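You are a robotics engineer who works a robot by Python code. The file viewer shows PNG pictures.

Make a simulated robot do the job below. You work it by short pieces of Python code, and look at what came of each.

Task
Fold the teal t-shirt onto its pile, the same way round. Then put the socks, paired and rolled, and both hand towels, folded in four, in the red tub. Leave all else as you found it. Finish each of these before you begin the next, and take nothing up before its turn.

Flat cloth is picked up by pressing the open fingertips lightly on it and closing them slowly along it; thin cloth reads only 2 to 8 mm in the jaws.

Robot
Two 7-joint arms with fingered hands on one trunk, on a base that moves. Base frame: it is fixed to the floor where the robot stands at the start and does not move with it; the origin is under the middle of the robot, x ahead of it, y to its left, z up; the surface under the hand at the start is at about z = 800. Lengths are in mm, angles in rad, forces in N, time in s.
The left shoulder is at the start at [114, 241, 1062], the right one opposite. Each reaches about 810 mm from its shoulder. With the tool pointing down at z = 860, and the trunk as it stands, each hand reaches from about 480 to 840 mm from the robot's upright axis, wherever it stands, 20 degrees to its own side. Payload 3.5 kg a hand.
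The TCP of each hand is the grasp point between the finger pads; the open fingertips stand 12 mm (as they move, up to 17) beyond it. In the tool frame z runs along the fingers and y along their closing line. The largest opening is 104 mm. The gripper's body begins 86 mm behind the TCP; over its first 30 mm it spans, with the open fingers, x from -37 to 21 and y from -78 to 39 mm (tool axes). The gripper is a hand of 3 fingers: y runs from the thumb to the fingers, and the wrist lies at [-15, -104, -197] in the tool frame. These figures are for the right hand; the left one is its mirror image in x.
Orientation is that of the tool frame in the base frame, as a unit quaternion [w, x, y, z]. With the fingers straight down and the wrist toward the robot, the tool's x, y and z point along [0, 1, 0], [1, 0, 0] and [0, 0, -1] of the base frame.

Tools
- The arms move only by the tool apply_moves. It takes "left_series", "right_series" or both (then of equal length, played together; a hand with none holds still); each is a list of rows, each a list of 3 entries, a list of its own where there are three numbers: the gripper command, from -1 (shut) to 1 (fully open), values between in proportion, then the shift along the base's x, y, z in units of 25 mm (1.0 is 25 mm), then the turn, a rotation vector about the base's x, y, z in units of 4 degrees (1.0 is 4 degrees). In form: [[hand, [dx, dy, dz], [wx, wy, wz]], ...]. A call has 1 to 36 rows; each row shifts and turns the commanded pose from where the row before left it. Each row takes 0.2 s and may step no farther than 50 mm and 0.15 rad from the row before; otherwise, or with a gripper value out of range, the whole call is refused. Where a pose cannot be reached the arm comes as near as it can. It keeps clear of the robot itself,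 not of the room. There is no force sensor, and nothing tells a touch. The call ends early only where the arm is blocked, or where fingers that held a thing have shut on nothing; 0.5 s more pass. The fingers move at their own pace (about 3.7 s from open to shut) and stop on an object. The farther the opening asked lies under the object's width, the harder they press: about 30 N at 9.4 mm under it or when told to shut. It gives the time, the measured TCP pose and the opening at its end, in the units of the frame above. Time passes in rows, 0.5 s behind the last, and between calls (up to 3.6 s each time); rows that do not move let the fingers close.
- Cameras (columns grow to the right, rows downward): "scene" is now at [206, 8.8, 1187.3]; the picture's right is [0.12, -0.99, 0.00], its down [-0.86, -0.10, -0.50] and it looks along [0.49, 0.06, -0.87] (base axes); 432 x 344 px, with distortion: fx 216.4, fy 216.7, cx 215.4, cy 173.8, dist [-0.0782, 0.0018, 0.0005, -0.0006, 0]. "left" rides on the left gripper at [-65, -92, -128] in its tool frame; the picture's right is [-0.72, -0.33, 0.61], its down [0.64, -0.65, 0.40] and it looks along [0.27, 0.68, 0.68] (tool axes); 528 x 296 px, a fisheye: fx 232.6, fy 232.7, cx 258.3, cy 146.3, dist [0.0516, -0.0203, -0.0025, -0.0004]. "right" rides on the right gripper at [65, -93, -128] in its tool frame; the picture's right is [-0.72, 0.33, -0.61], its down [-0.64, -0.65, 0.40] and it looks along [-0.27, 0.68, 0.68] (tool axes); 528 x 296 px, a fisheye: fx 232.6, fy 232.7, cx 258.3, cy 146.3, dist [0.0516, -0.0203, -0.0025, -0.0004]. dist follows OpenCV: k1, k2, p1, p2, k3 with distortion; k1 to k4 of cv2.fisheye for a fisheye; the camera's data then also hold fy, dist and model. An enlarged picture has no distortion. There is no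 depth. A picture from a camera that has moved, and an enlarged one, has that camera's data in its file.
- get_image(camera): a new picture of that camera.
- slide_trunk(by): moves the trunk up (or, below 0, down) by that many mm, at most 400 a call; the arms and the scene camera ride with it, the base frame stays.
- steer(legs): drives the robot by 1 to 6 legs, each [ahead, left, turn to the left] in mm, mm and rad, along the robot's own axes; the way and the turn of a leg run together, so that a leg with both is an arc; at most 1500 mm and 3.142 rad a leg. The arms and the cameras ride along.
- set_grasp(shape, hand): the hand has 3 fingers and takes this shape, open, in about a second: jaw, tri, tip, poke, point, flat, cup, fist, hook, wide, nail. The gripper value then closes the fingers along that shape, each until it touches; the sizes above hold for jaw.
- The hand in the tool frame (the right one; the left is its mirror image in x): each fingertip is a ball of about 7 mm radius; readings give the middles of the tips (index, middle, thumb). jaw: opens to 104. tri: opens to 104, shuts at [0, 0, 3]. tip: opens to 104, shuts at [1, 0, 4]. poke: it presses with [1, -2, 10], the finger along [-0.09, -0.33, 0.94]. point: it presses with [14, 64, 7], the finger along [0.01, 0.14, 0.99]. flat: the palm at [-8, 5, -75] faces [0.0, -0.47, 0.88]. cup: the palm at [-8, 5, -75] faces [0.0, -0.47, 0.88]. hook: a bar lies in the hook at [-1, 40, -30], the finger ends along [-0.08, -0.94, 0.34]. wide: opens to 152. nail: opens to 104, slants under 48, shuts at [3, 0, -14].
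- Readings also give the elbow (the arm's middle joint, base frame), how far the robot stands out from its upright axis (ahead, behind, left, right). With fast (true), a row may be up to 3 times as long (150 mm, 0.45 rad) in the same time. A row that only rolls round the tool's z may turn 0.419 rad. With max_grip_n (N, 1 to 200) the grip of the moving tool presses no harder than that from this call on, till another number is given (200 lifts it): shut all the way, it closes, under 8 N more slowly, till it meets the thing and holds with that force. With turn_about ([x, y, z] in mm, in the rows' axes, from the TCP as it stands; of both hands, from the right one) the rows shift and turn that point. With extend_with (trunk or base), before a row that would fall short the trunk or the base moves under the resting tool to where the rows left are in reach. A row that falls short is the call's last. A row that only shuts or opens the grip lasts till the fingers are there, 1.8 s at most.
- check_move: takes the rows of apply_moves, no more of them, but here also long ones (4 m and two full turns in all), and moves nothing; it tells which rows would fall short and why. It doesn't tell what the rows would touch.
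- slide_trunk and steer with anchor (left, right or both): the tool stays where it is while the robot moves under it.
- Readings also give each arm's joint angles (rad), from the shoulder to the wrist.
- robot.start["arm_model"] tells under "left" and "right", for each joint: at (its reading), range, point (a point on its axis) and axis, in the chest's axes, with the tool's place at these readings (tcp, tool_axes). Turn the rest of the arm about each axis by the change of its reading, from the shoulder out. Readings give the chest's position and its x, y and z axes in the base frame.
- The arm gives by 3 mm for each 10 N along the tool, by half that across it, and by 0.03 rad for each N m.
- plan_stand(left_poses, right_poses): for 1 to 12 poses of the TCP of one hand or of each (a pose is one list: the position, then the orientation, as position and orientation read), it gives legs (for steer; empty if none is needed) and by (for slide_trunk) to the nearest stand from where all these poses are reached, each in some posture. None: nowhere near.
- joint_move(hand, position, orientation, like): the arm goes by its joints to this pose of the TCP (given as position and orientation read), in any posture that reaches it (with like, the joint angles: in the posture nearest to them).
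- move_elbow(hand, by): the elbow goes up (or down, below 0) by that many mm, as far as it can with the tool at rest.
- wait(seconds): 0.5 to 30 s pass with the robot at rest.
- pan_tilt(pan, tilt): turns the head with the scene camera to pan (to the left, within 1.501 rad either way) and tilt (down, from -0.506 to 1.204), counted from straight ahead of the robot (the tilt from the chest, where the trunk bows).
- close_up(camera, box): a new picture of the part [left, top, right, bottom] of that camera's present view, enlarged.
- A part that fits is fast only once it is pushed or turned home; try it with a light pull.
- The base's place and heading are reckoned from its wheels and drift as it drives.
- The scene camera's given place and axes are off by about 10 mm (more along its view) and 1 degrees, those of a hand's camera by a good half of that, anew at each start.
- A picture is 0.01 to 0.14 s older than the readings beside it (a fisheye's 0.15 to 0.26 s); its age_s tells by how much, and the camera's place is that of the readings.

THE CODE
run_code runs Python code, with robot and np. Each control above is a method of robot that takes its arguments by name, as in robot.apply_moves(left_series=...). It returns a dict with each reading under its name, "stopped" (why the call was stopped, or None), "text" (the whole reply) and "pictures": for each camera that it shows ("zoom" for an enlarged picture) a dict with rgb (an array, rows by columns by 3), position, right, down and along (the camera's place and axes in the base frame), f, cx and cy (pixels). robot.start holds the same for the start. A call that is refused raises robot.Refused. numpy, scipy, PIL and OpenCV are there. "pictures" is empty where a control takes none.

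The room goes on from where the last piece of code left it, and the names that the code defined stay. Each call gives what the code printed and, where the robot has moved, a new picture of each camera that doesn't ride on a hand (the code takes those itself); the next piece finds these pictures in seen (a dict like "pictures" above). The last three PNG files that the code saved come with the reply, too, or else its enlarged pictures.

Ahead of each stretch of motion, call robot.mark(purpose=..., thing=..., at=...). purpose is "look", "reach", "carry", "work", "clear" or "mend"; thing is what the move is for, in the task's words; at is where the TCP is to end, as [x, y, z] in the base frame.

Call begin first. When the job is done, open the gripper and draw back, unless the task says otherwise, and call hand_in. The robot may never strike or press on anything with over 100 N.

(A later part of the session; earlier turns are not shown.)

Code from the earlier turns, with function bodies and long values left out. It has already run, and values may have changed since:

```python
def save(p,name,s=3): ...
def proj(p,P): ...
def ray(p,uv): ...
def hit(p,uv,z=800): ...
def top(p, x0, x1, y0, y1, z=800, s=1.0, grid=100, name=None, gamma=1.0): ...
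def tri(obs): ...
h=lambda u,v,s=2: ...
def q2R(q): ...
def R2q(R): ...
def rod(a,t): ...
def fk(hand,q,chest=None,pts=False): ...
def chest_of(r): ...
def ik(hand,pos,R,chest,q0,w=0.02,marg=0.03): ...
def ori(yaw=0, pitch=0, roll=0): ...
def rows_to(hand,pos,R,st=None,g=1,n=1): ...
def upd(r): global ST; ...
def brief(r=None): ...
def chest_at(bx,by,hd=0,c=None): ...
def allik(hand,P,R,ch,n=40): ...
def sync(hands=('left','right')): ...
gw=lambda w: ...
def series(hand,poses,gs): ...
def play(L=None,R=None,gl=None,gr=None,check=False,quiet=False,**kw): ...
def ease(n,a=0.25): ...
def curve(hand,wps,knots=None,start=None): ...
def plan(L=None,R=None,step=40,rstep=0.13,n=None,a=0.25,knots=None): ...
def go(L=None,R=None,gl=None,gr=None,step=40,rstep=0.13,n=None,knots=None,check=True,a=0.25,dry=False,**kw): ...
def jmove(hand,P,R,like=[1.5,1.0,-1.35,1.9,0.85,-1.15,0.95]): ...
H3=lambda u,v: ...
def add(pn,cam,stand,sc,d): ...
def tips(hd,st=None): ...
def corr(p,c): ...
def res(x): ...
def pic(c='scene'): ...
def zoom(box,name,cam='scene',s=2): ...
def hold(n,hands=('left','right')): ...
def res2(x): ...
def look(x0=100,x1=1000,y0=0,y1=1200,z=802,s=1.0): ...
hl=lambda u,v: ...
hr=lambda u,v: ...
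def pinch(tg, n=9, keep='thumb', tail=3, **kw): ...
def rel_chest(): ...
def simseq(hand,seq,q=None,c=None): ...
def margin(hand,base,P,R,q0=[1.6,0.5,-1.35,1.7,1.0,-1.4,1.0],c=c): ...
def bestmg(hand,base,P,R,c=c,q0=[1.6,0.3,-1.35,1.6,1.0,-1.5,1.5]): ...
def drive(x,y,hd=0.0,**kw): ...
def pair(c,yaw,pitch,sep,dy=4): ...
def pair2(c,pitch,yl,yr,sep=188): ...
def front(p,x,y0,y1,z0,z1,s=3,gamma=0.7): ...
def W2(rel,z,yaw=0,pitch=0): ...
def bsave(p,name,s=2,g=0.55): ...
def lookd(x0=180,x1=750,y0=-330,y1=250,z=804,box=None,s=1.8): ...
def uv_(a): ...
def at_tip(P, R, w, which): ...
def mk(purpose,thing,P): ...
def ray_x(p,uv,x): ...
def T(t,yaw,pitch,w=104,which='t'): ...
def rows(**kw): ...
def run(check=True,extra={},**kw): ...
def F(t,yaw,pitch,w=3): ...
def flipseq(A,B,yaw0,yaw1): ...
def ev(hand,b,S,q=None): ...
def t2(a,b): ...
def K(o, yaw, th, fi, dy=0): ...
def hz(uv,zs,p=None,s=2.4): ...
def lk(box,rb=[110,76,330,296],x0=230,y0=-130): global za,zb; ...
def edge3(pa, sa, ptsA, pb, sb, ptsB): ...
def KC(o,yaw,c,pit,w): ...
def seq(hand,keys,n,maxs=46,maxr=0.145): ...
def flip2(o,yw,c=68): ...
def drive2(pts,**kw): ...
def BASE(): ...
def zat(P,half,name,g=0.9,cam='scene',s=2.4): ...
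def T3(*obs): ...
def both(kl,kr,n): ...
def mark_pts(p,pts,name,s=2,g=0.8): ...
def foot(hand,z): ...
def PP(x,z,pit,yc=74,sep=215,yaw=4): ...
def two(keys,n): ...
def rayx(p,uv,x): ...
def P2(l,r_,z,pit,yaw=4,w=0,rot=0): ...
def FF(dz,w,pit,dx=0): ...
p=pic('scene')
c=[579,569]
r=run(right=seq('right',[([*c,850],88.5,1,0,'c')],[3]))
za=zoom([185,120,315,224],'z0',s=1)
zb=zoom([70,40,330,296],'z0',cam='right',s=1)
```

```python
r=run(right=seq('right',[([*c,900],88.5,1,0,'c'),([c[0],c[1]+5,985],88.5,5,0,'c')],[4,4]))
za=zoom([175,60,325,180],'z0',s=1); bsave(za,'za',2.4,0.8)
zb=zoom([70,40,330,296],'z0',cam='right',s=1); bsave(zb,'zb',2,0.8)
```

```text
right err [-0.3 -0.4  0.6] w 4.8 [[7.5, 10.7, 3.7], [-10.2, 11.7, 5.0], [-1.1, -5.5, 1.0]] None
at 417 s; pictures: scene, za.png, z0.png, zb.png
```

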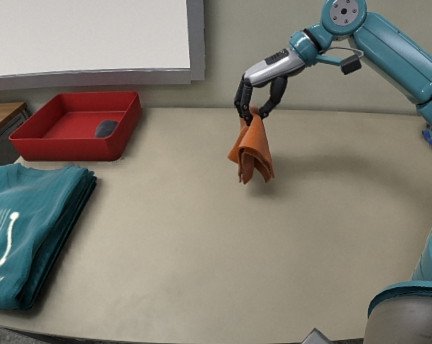

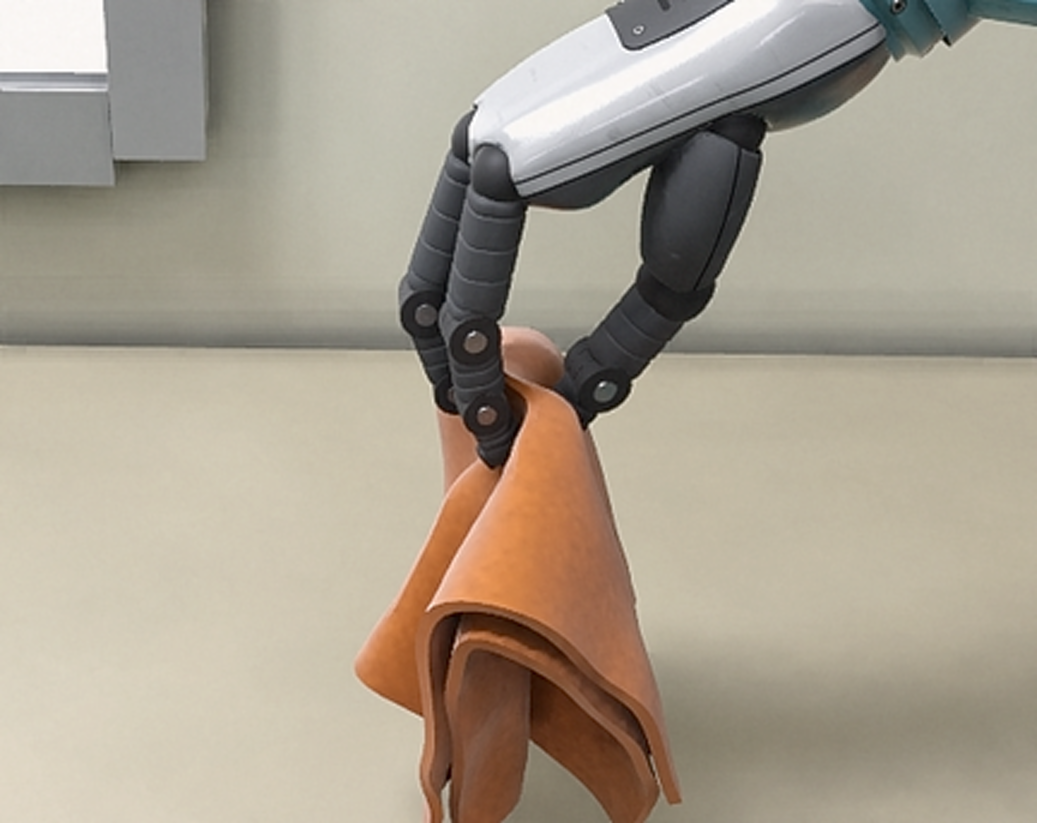

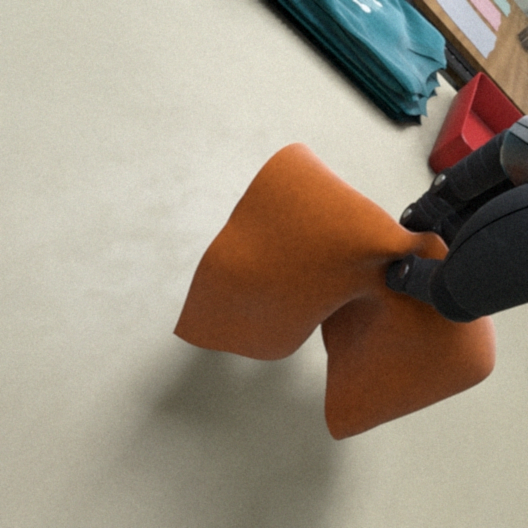

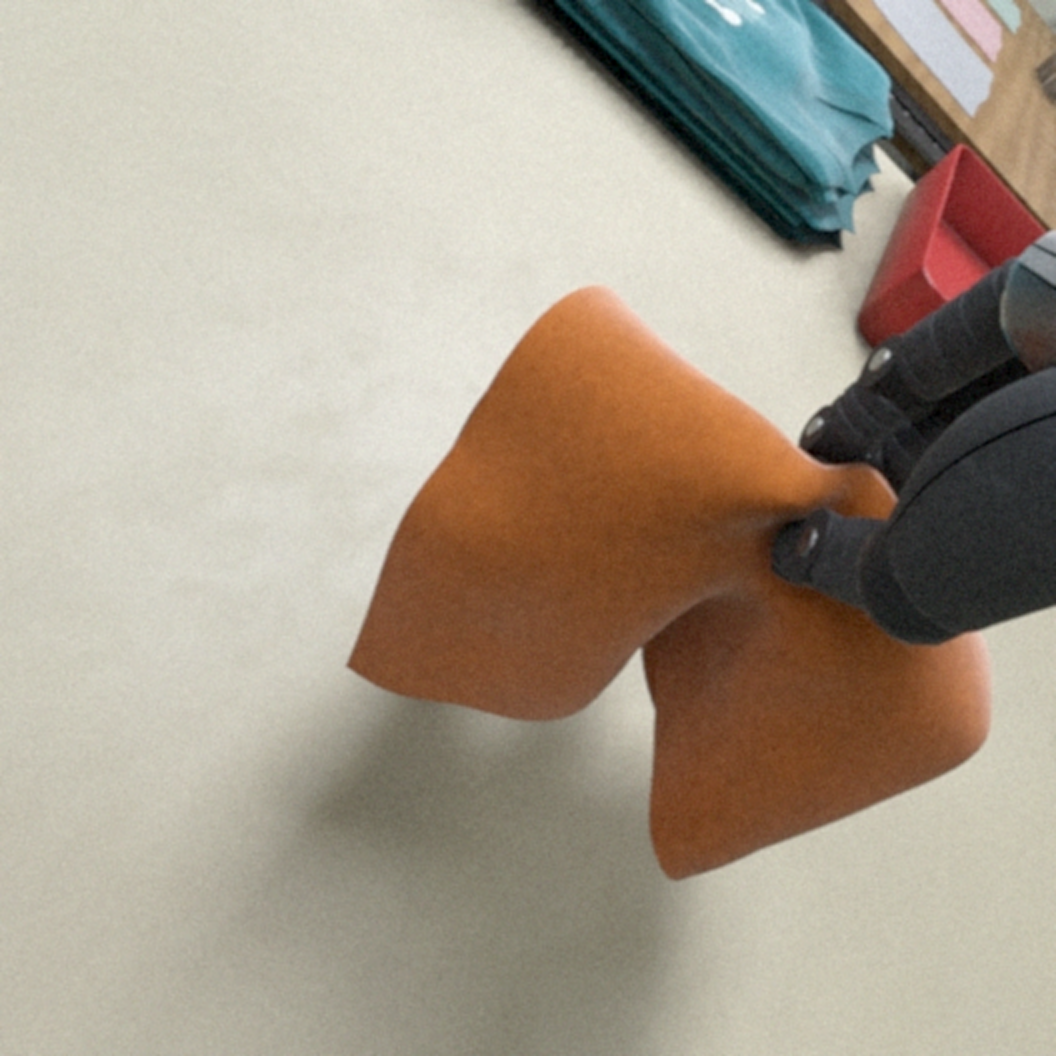

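```python
S=[(np.array([520,570,965.]),ori(5,-25,0)),(np.array([665,580,835.]),ori(5,-45,0)),(np.array([655,505,822.]),ori(130,20,0)),(np.array([655,505,1050.]),ori(100,20,0))]
print(ev('right',BASE(),S))
mk('work','orange hand towel (second fold)',[668,582,835])
ks=[([535,572,985],45,-10,0,'c'),([505,570,962],6,-22,0,'c'),([545,573,925],5,-32,0,'c'),([610,578,875],5,-42,0,'c'),([668,582,836],5,-45,0,'c')]
r=run(right=seq('right',ks,[6,6,3,4,4]))
za=zoom([175,100,325,220],'z0',s=1); bsave(za,'za',2.4,0.8)
zb=zoom([40,20,316,296],'z0',cam='right',s=1); bsave(zb,'zb',2,0.8)
top(za,450,750,400,740,808,3,20,'t',0.9)
```

```text
([0.1, 0.1, 0.4, 0.1], [0.04, 0.21, 0.03, 0.29])
   right err [-0.4 -0.6  0.4] w 3.8 [[6.2, 4.1, 2.7], [-11.6, 10.9, 3.7], [-8.6, -7.5, 1.8]] None
at 423 s; pictures: scene, z0.png, zb.png, t.png
```

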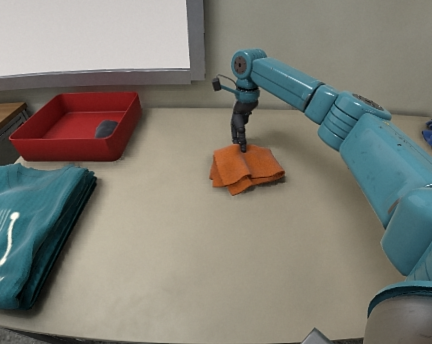

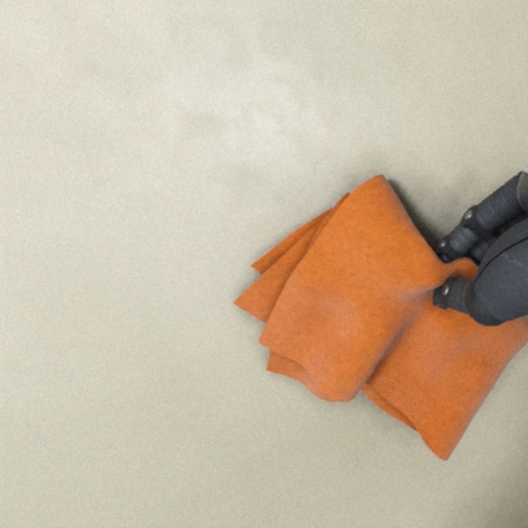

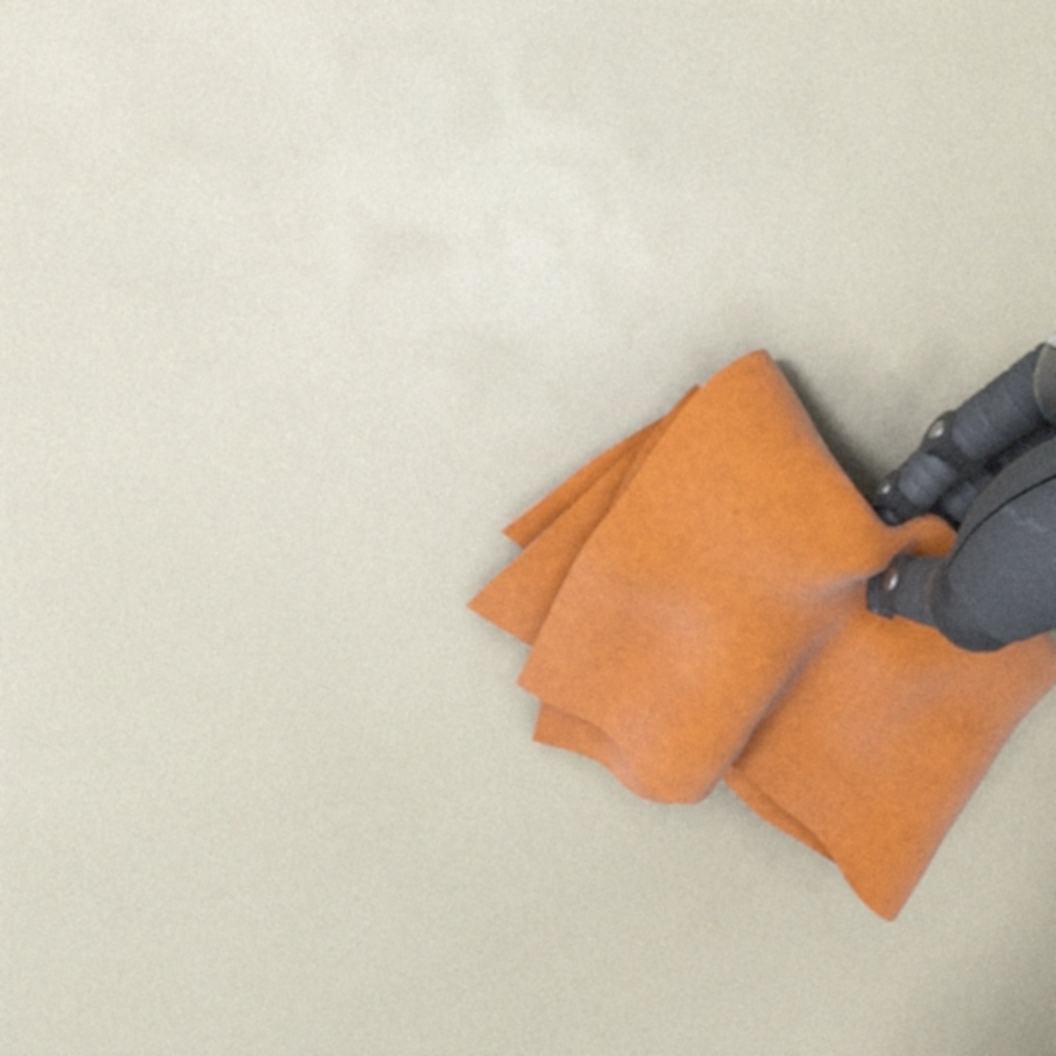

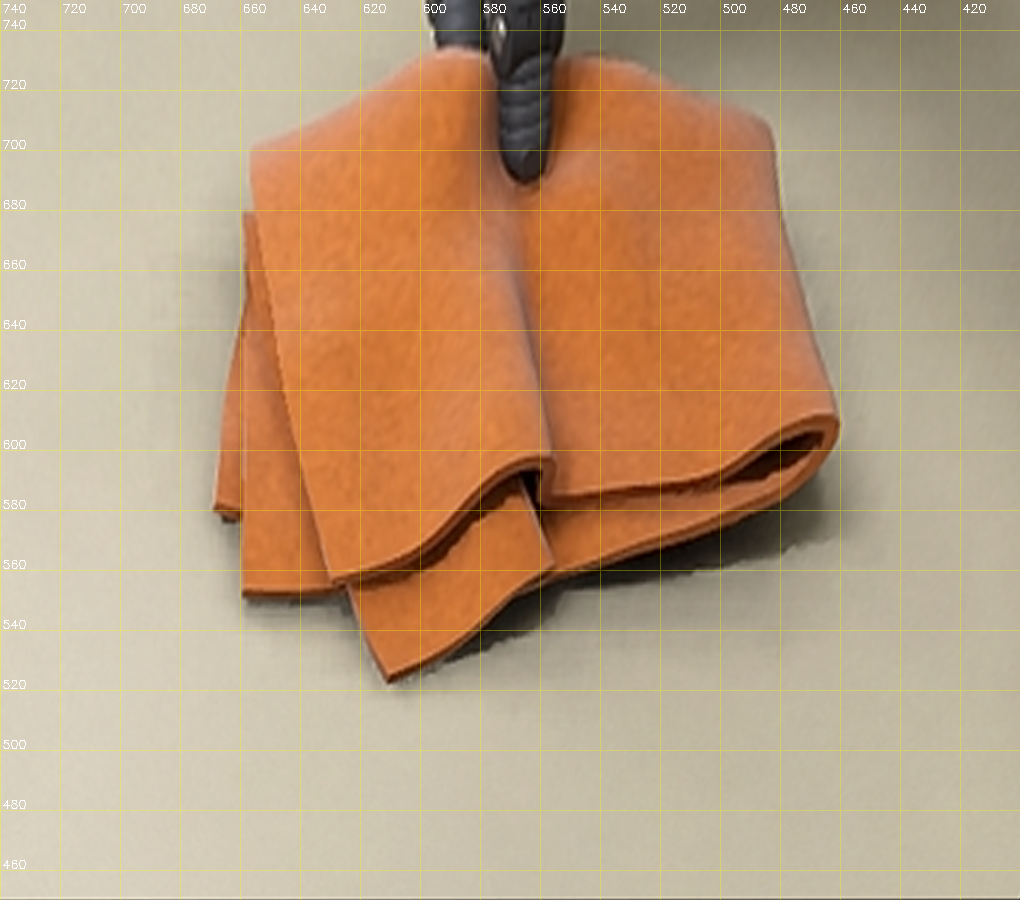

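```python
za=zoom([200,135,295,211],'z0',s=1); bsave(za,'za',2.4,0.8)
```

```text
at 423 s; pictures: z0.png, za.png
```

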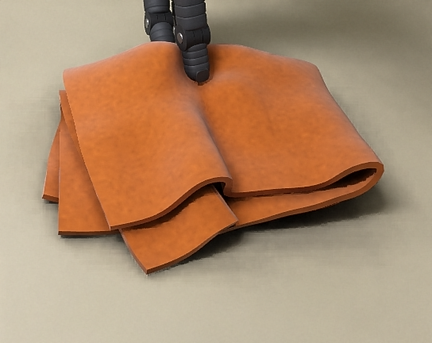

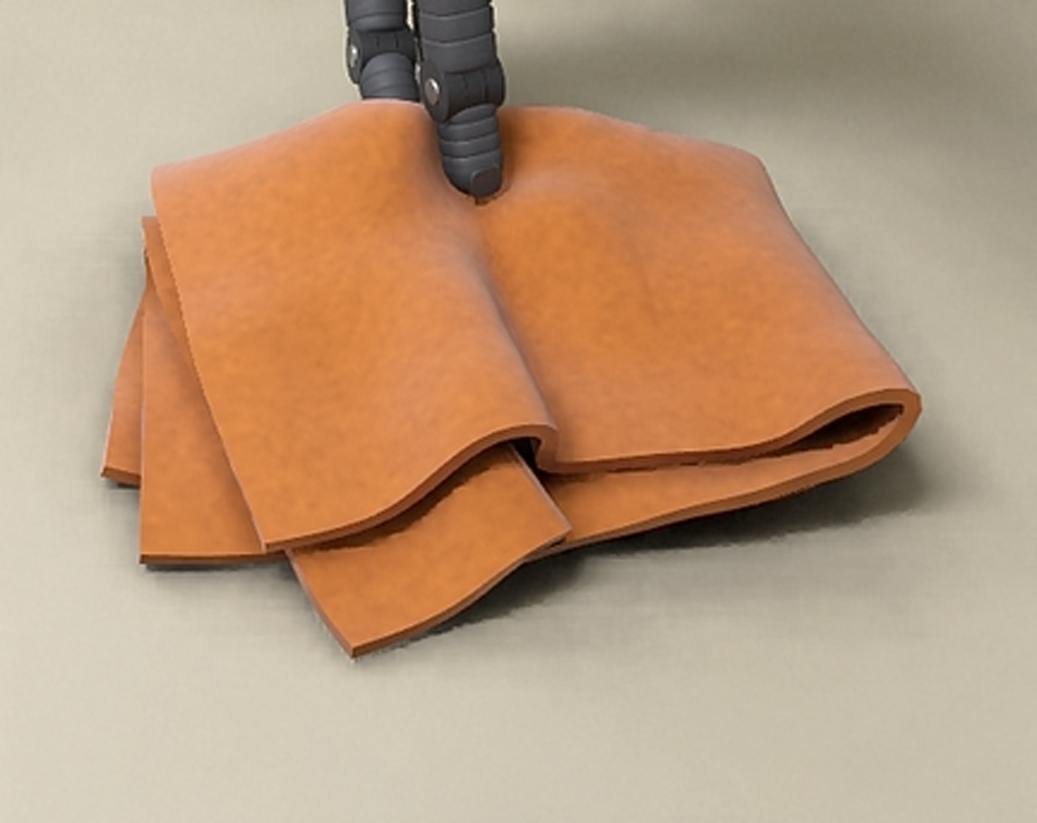

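```python
a=tips('right'); fx=(a[0]+a[1])/2; u=uv_(5); print(fx)
mk('clear','orange hand towel',[640,520,930])
r=run(right=seq('right',[(fx+u*3+[0,0,-6],5,-40,18,'f'),(fx+u*26+[0,0,-2],5,-32,30,'f'),(fx+u*36+[0,0,45],5,-18,40,'f'),([640,520,935],5,0,40,'c')],[3,2,3,3]))
mk('mend','orange hand towel (take two corners again)',[540,605,900])
drive2([(-110,590,0.3)])
r=robot.pan_tilt(pan=-0.3,tilt=0.72); upd(r); brief()
za=zat([610,580,810],52,'za',g=0.8); top(za,450,750,400,740,806,3,20,'t',0.9)
zb=zat([600,590,810],110,'zb',cam='right',s=2,g=0.8)
```

```text
[670.88467067 578.99786479 828.83556446]
   right err [-0.5 -0.8  0.5] w 39.5 [[6.5, 26.0, 3.8], [-11.5, 27.2, 3.9], [0.5, -27.1, 3.5]] None
base [-114.4, 595.4, 0.304] None
t 428.4 stopped None base [-114.7, 595.4, 0.304] chest [-22.2, 620.9, 1066.2] trunk [-160.0, 594.0]
  left [326.5, 962.8, 999.0] [0.0, 0.655, 0.755, 0.0] w 48.5 q [1.943, 0.995, -1.204, 2.086, 1.328, -1.545, 0.901] elb [30.0, 1139.0, 1090.0]
  right [495.2, 311.8, 935.4] [0.0, 0.79, 0.614, -0.001] w 39.5 q [1.557, 1.492, -1.018, 2.1, 1.105, -1.538, 1.103] elb [204.0, 127.0, 1062.0]
at 428 s; pictures: scene, t.png, z0.png, zb.png
```

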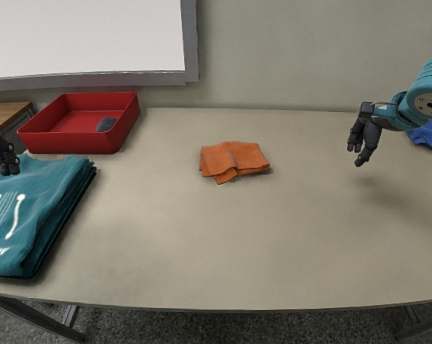

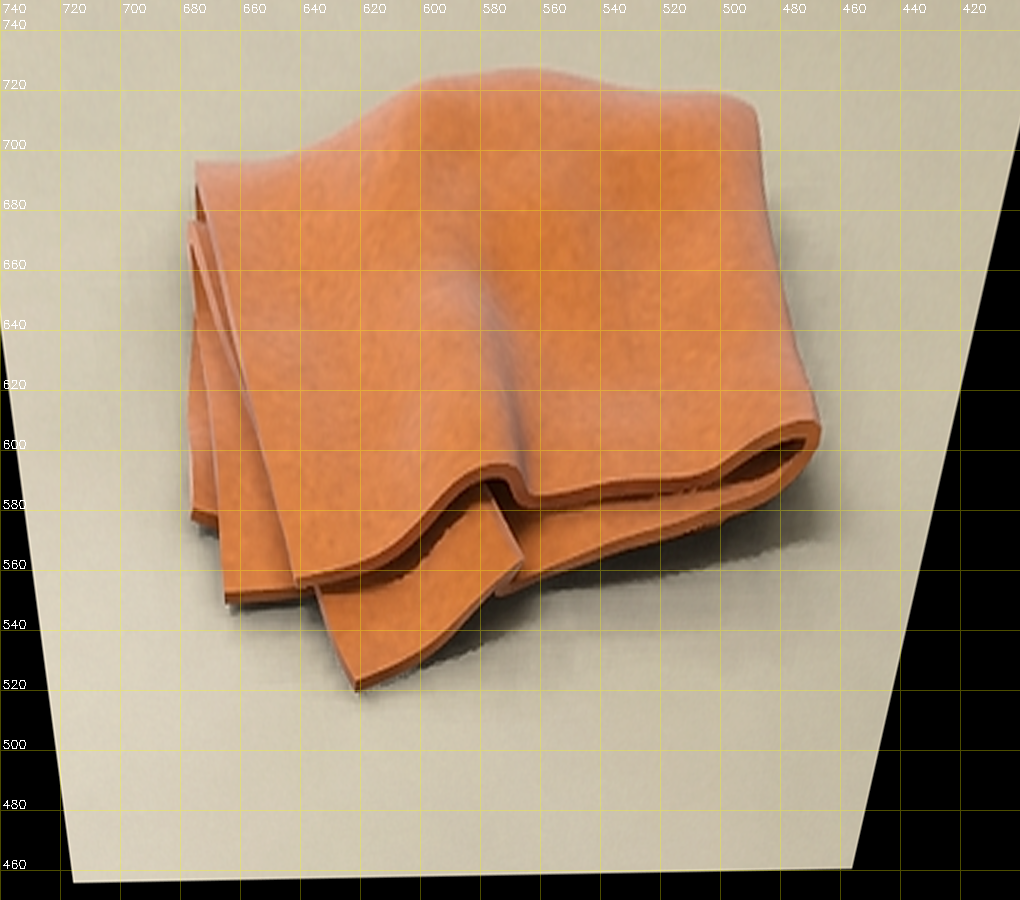

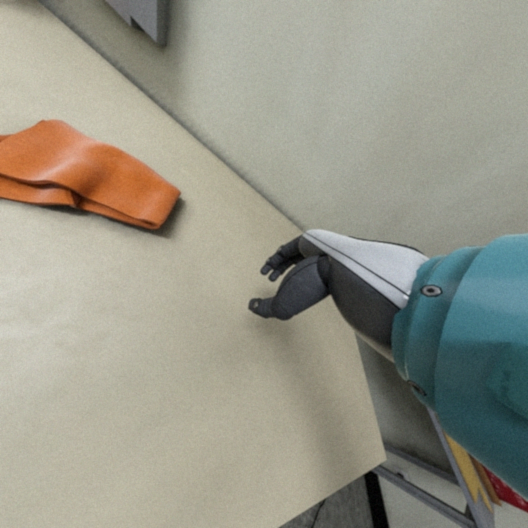

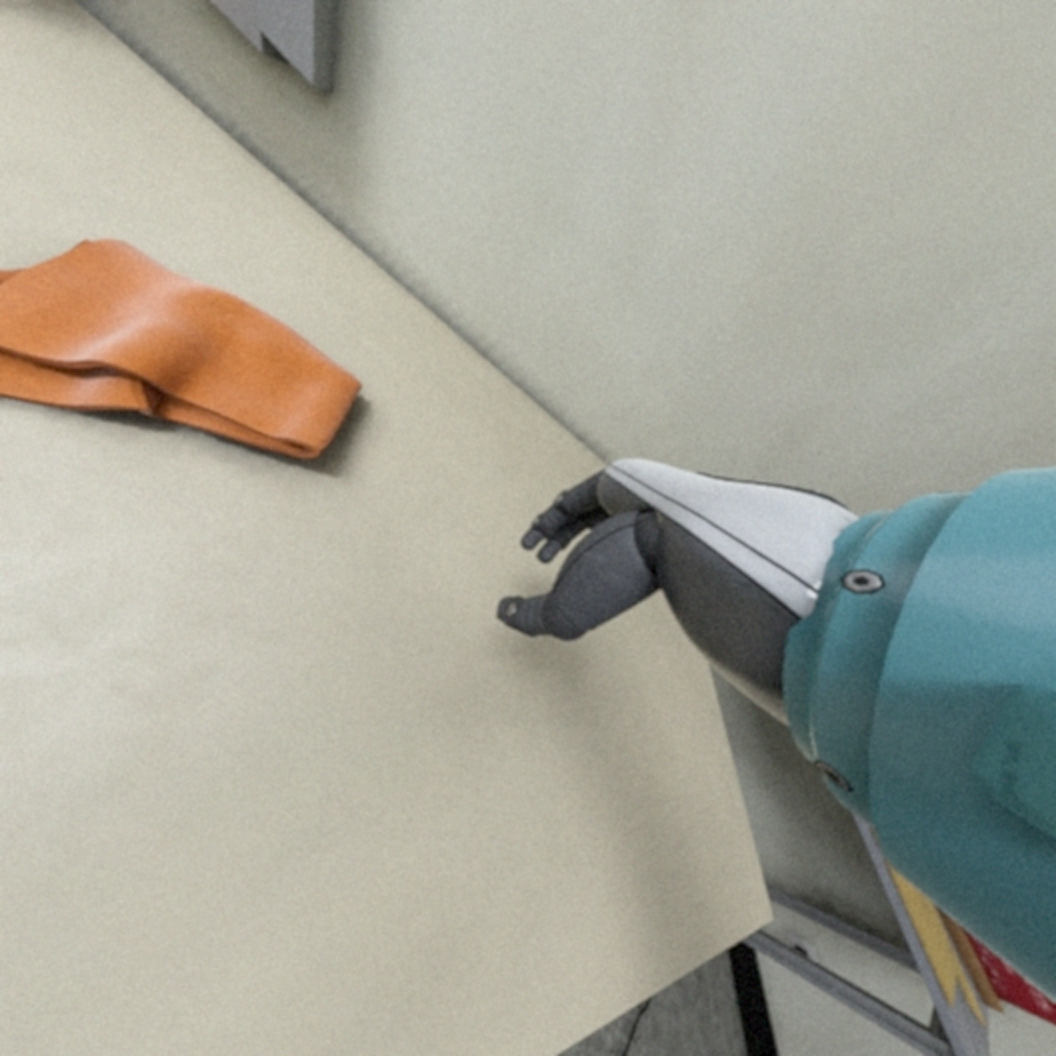

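```python
r=run(**both([([420,830,960],10,0,40,'c')],[([505,560,890],-10,5,32,'c')],[8]))
zb=zat([555,625,810],70,'zb',cam='right',s=2,g=0.8)
zl=zat([555,635,810],45,'zl',cam='left',s=2,g=0.8)
bsave(za,'za',2.4,0.8); brief()
```

```text
left err [-0.8  0.7  0. ] w 40.2 [[-6.3, 27.0, 4.1], [10.8, 26.8, 3.1], [-0.3, -28.5, 3.1]] None
   right err [-0.5 -0.1  0.3] w 33.0 [[5.7, 23.1, 3.9], [-10.7, 24.1, 3.3], [-0.4, -24.2, 3.3]] None
t 431.1 stopped None base [-114.7, 595.4, 0.304] chest [-22.0, 620.9, 1065.9] trunk [-160.0, 594.0]
  left [419.2, 830.7, 960.0] [0.001, 0.643, 0.766, 0.001] w 40.2 q [1.915, 0.483, -1.342, 1.824, 1.096, -1.566, 1.164] elb [157.0, 1049.0, 1088.0]
  right [504.5, 559.9, 890.3] [0.035, 0.766, 0.641, 0.029] w 33.0 q [1.578, 0.717, -1.196, 2.021, 0.71, -1.873, 1.508] elb [349.0, 298.0, 1007.0]
at 431 s; pictures: scene, z0.png, zl.png, za.png
```

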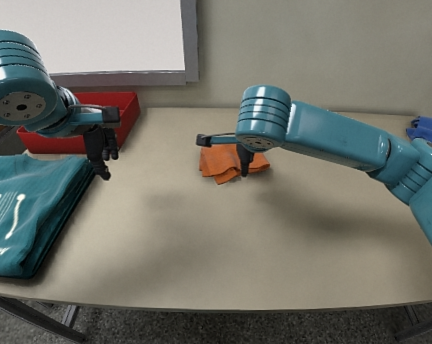

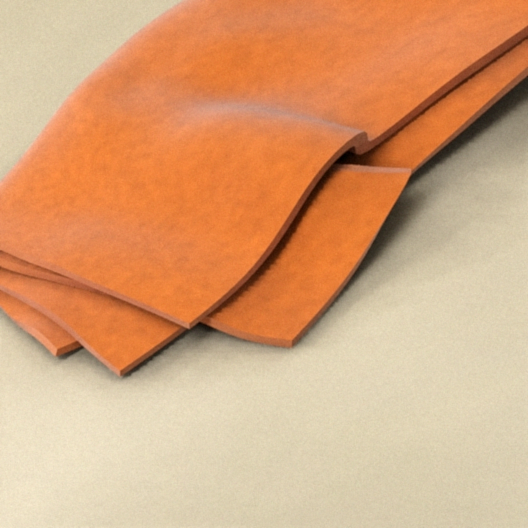

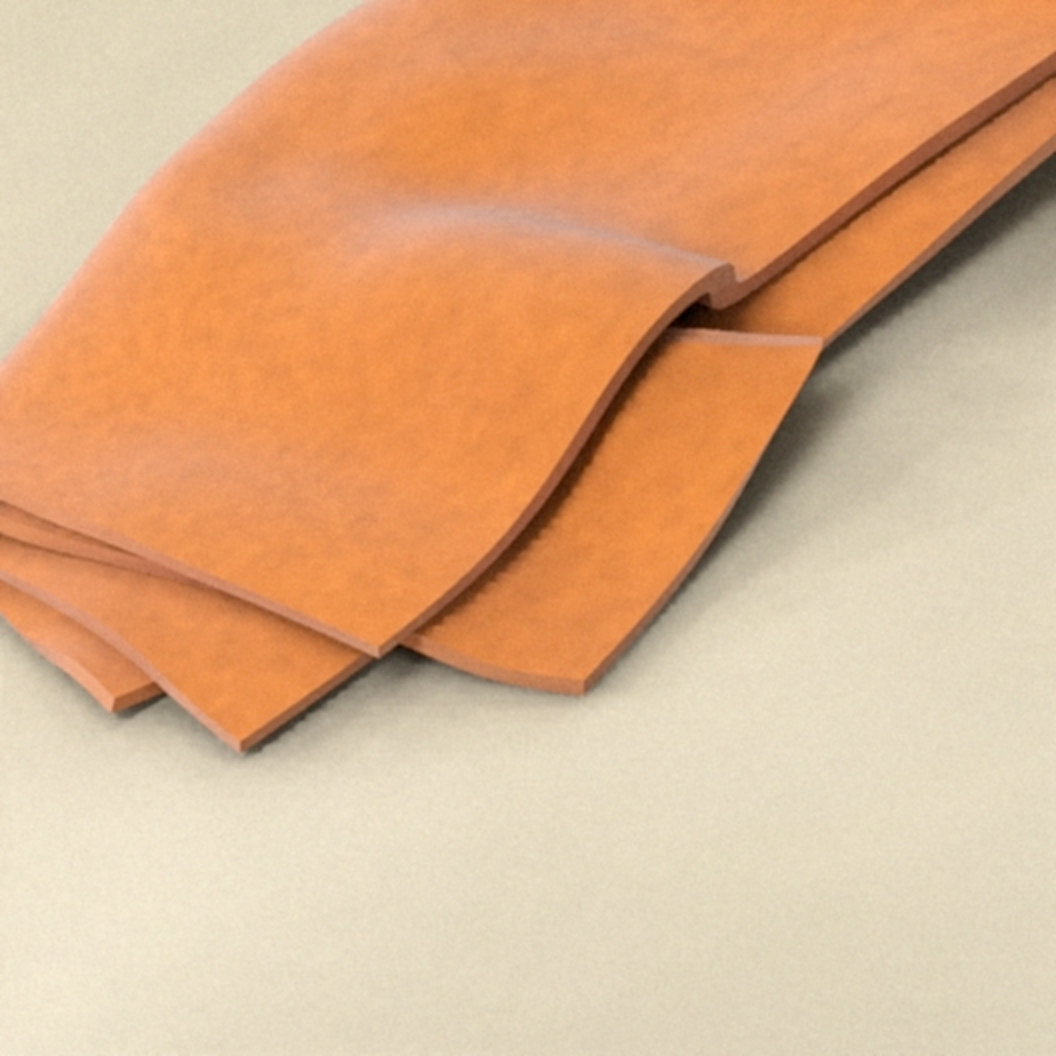

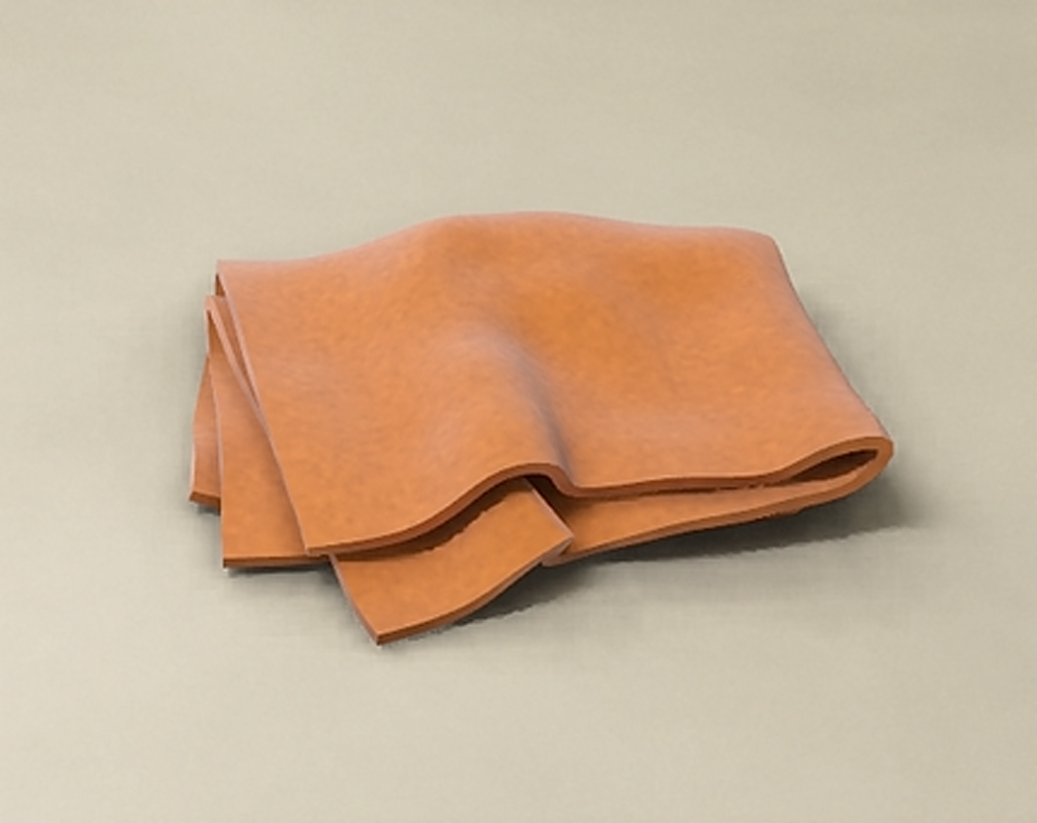

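```python
for nm,a,b in [('C',(377,636),(585,680)),('B',(308,548),(378,645)),('D',(222,558),(243,740)),('A',(190,493),(115,698)),('Cpleat',(572,540),(822,342)),('Bcrest',(545,463),(728,263))]:
    print(nm,end=' '); T3((za,2.4,a),(zl,2,b))
print('B hem'); edge3(za,2.4,[(350,545),(410,528),(450,502),(490,475)],zl,2,[(378,645),(470,570),(530,500),(600,395),(665,315),(728,263)])
print('C hem'); edge3(za,2.4,[(430,618),(480,595),(530,563)],zl,2,[(585,680),(660,595),(730,505),(780,420),(822,342)])
print('C side'); edge3(za,2.4,[(355,600),(335,560)],zl,2,[(585,680),(500,672),(450,655),(410,635)])
```

```text
C [529.4 621.3 799.1] [0.1 0.1]
B [552.9 641.  809.9] [0. 0.]
D [555.9 665.6 802.5] [0. 0.]
A [583.  676.3 803.3] [0.3 0.3]
Cpleat [555.4 566.6 812.7] [0.5 0.5]
Bcrest [565.3 575.1 832.5] [0.4 0.4]
B hem
(350, 545) [557.3 629.2 806.9] 0.1
(410, 528) [560.2 612.3 811.2] 0.1
(450, 502) [562.1 601.2 819.8] 0.1
(490, 475) [563.2 590.4 829.1] 0.0
C hem
(430, 618) [535.2 606.6 800.5] 0.1
(480, 595) [540.7 592.7 804.3] 0.0
(530, 563) [547.7 578.8 810. ] 0.1
C side
(355, 600) [546.6 627.5 795.7] 0.0
(335, 560) [555.3 633.4 803. ] 0.0
at 431 s; pictures: none, as the robot has not moved
```

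```python
mk('mend','orange hand towel (take a corner again)',[542,614,815])
r=run(**both([([420,800,950],-35,0,36,'c')],[([470,440,930],20,5,36,'c')],[6]))
drive2([(-75,575,0.0)])
r=robot.pan_tilt(pan=0.0,tilt=0.72); upd(r)
r=run(left=seq('left',[([541,618,865],-75,8,34,'c')],[6]))
za=zat([570,600,810],45,'za',g=0.8)
zl=zat([545,615,810],85,'zl',cam='left',s=2,g=0.8); mark_pts(zl,foot('left',805),'zl')
zb=zat([555,615,810],50,'zb',cam='right',s=2,g=0.8); bsave(za,'za',2.4,0.8);mark_pts(zl,foot('left',805),'zl'); print(tips('left'))
```

```text
left err [-0.8  0.8 -0.1] w 36.0 [[-6.2, 24.7, 4.2], [11.2, 24.7, 3.8], [-0.3, -25.7, 2.4]] None
   right err [0.2 0.7 0.1] w 35.5 [[5.3, 24.6, 3.5], [-10.6, 25.3, 4.0], [-0.6, -25.9, 3.1]] None
base [-71.4, 575.0, -0.001] None
   left err [0.1 0.  0.6] w 33.8 [[-6.2, 23.8, 4.4], [11.4, 24.2, 4.5], [0.0, -24.7, 2.8]] None
[[541.3153794  593.03856814 864.54144853]
 [558.43118466 597.159143   864.5328928 ]
 [534.9344898  641.26727546 859.39110505]]
at 438 s; pictures: scene, zb.png, za.png, zl.png
```

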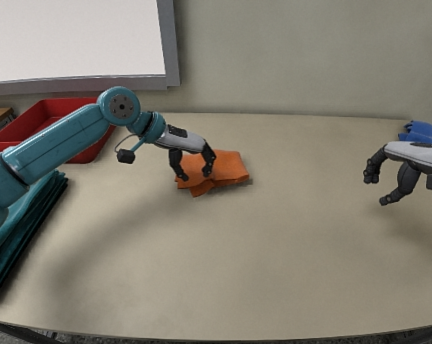

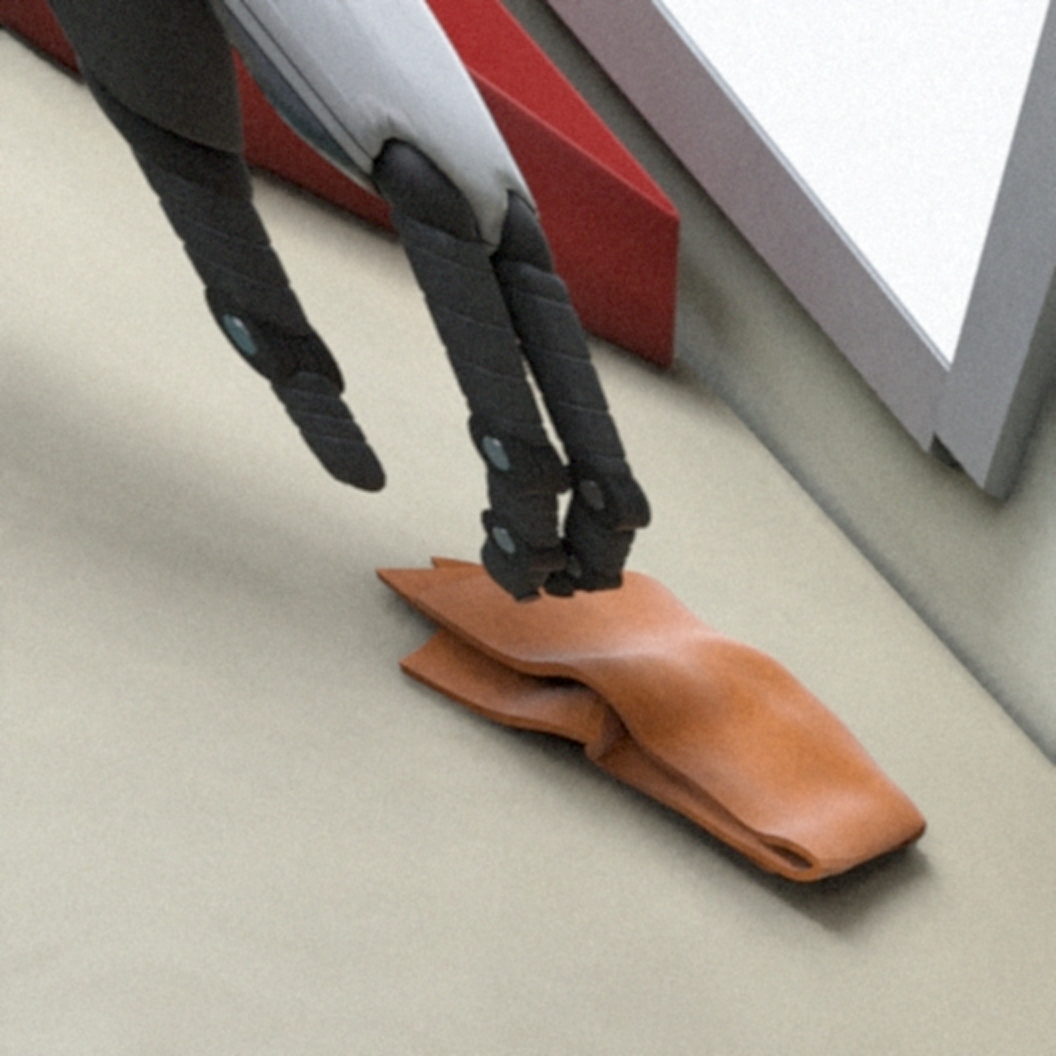

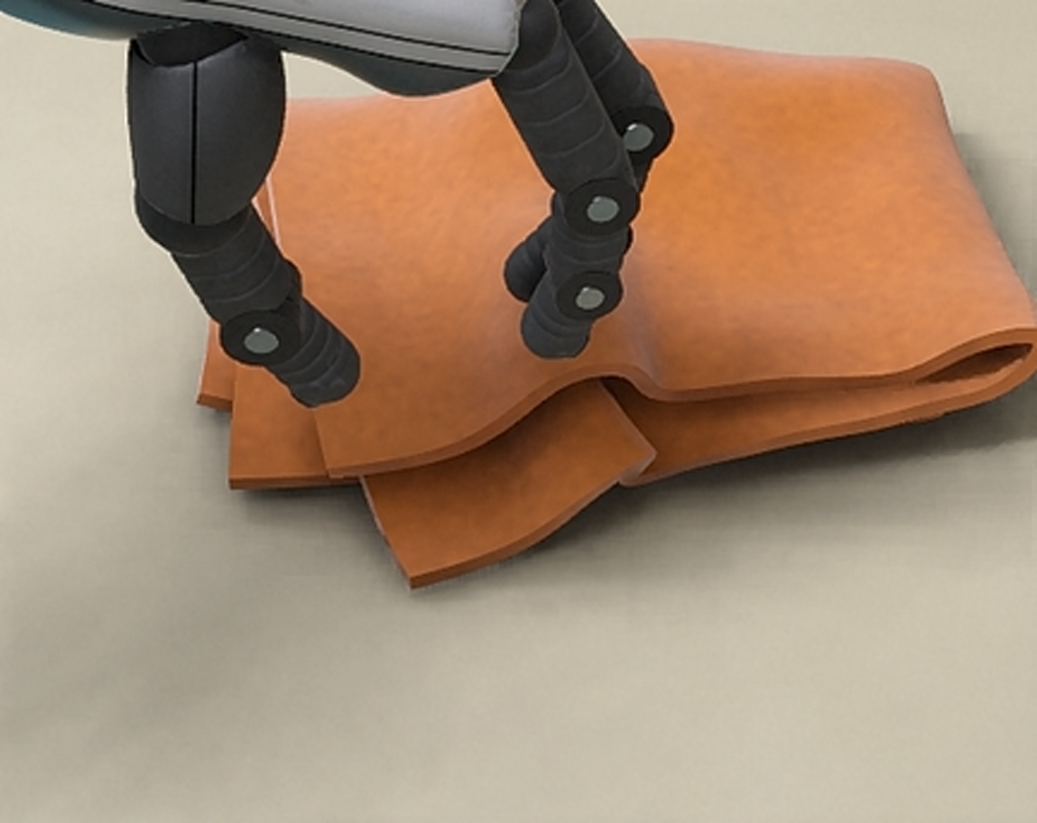

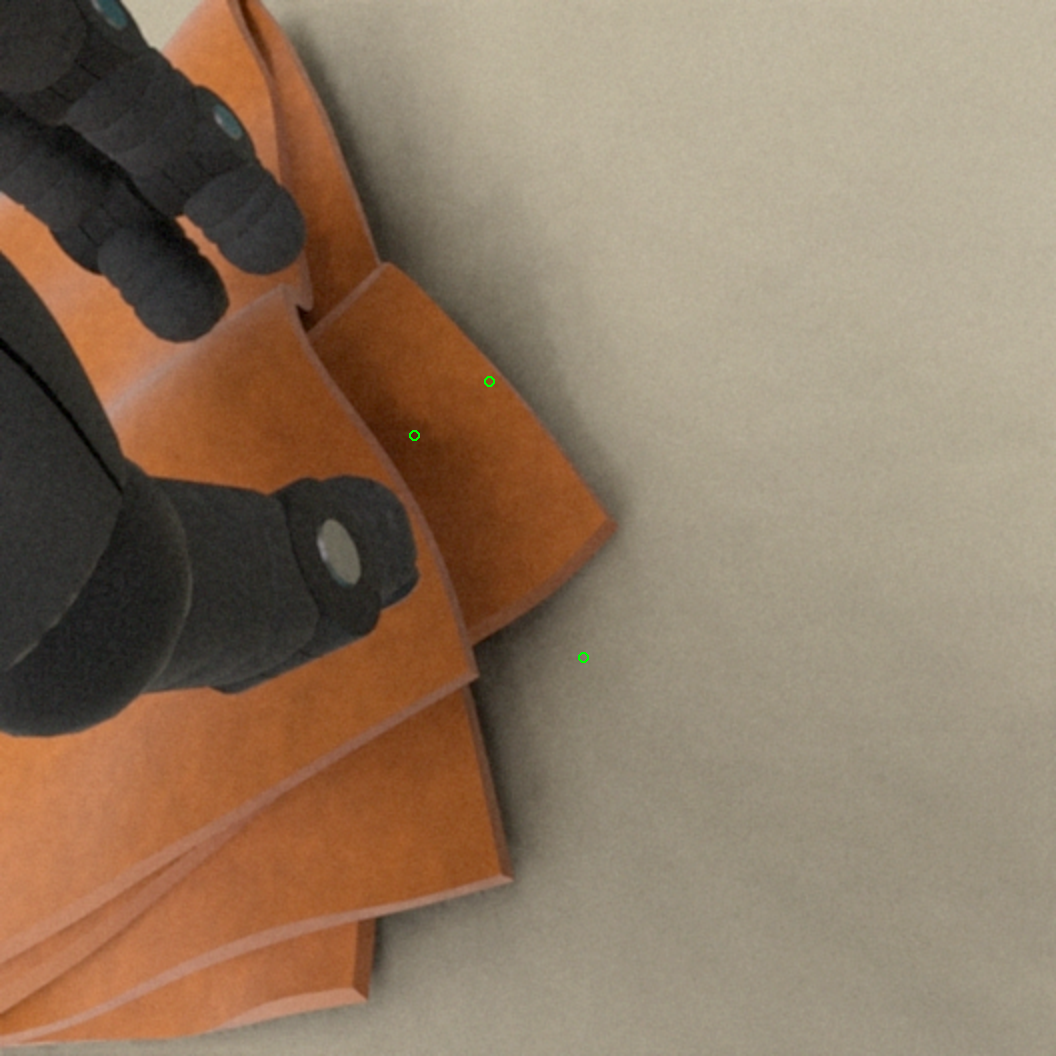

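```python
brief()
ps=pic('scene'); bsave(ps,'s',2.4,1.0)
pl=pic('left'); bsave(pl,'l',2,1.0)
zat((580,600,810),130,'z')
```

```text
t 437.8 stopped None base [-71.2, 574.9, -0.001] chest [22.0, 572.2, 1066.0] trunk [-160.0, 594.0]
  left [541.1, 618.0, 865.6] [0.069, 0.989, 0.129, 0.01] w 33.8 q [1.569, 0.48, -1.171, 1.374, 1.665, -1.093, -0.555] elb [314.0, 929.0, 996.0]
  right [438.7, 254.1, 930.1] [0.032, 0.689, 0.723, 0.031] w 35.8 q [1.527, 1.368, -1.009, 2.265, 1.141, -1.309, 0.85] elb [127.0, 41.0, 1049.0]
at 438 s; pictures: l.png, z0.png, z.png
```

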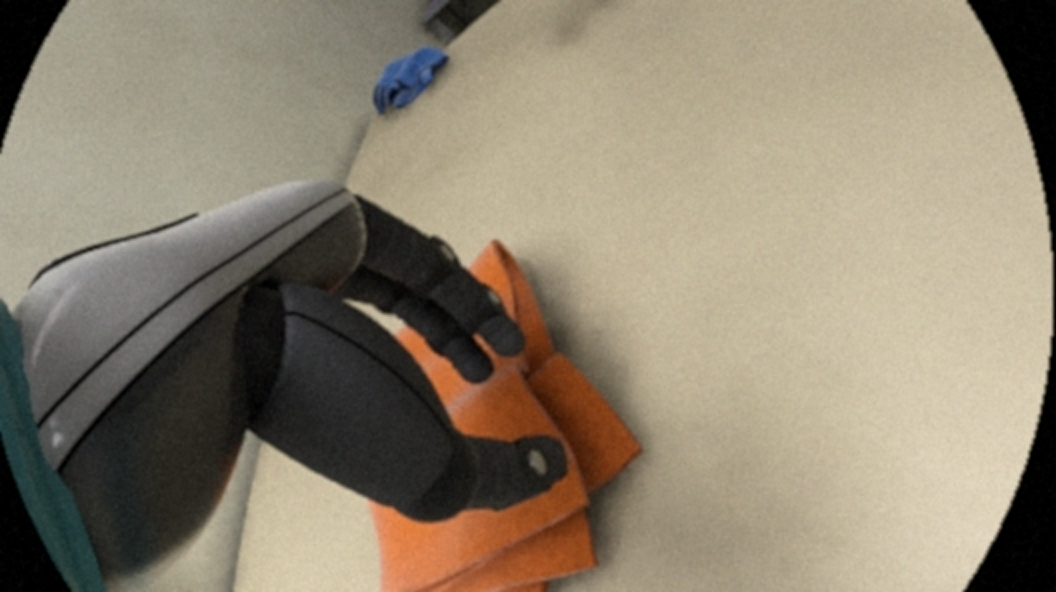

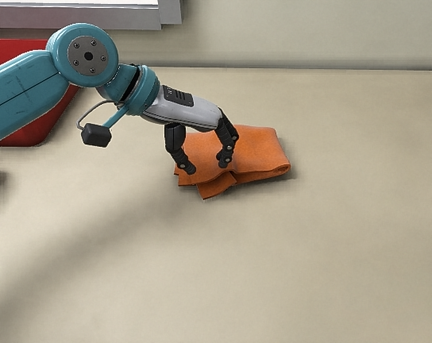

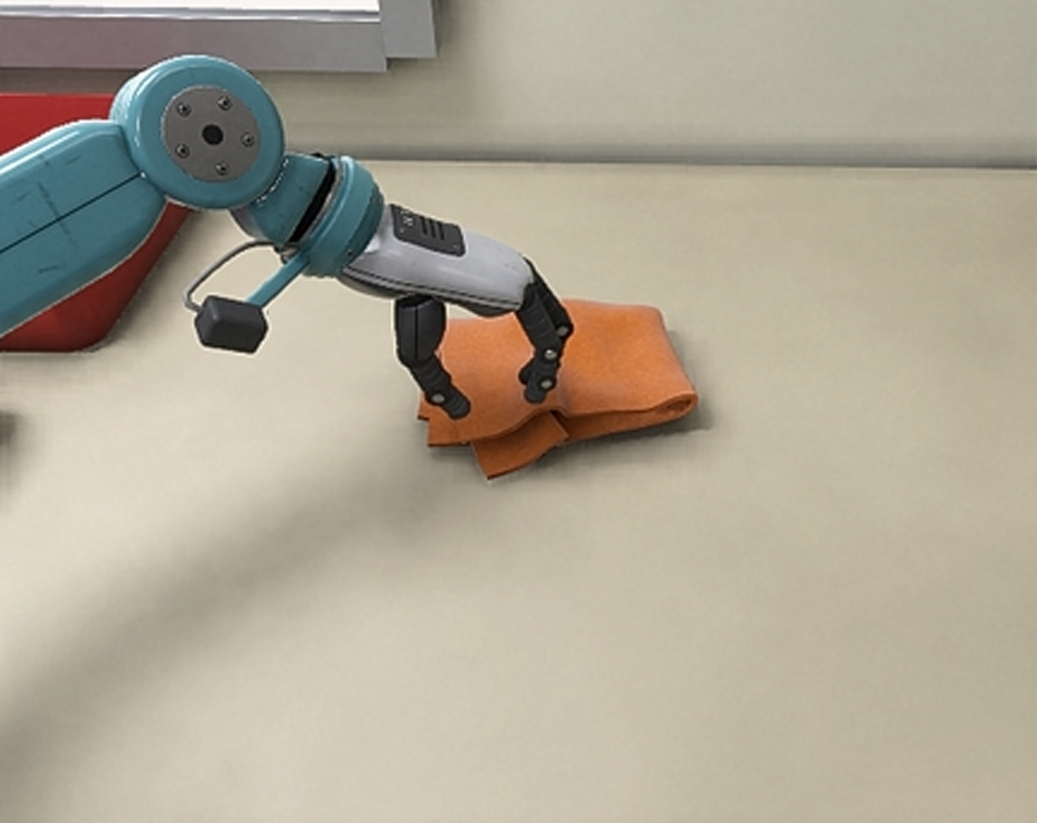

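```python
sync()
o=(537,637); yw=-75
k1=K(o,yw,(0,7),(46.5,14))
print(k1)
mk('reach','orange hand towel, corner',(542,615,812))
r=run(left=seq('left',[K(o,yw,(0,22),(47.5,29)),k1],[3,3]))
print(tips('left').round(1))
pl=pic('left'); bsave(pl,'l',2,0.8)
zat((550,610,810),45,'z')
zat((545,612,810),70,'zl',g=0.7,cam='left',s=2)
```

```text
([np.float64(537.0), np.float64(637.0), 807], -75, np.float64(9.761774775042245), np.float64(32.02393007820593), 't')
   left err [ 0.1 -0.3  3. ] w 32.2 [[-6.1, 23.1, 3.8], [10.7, 23.5, 4.4], [-0.1, -23.4, 3.3]] None
[[543.3 590.6 817.1]
 [559.7 594.6 816.6]
 [537.  636.5 809.6]]
at 439 s; pictures: scene, z.png, z0.png, zl.png
```

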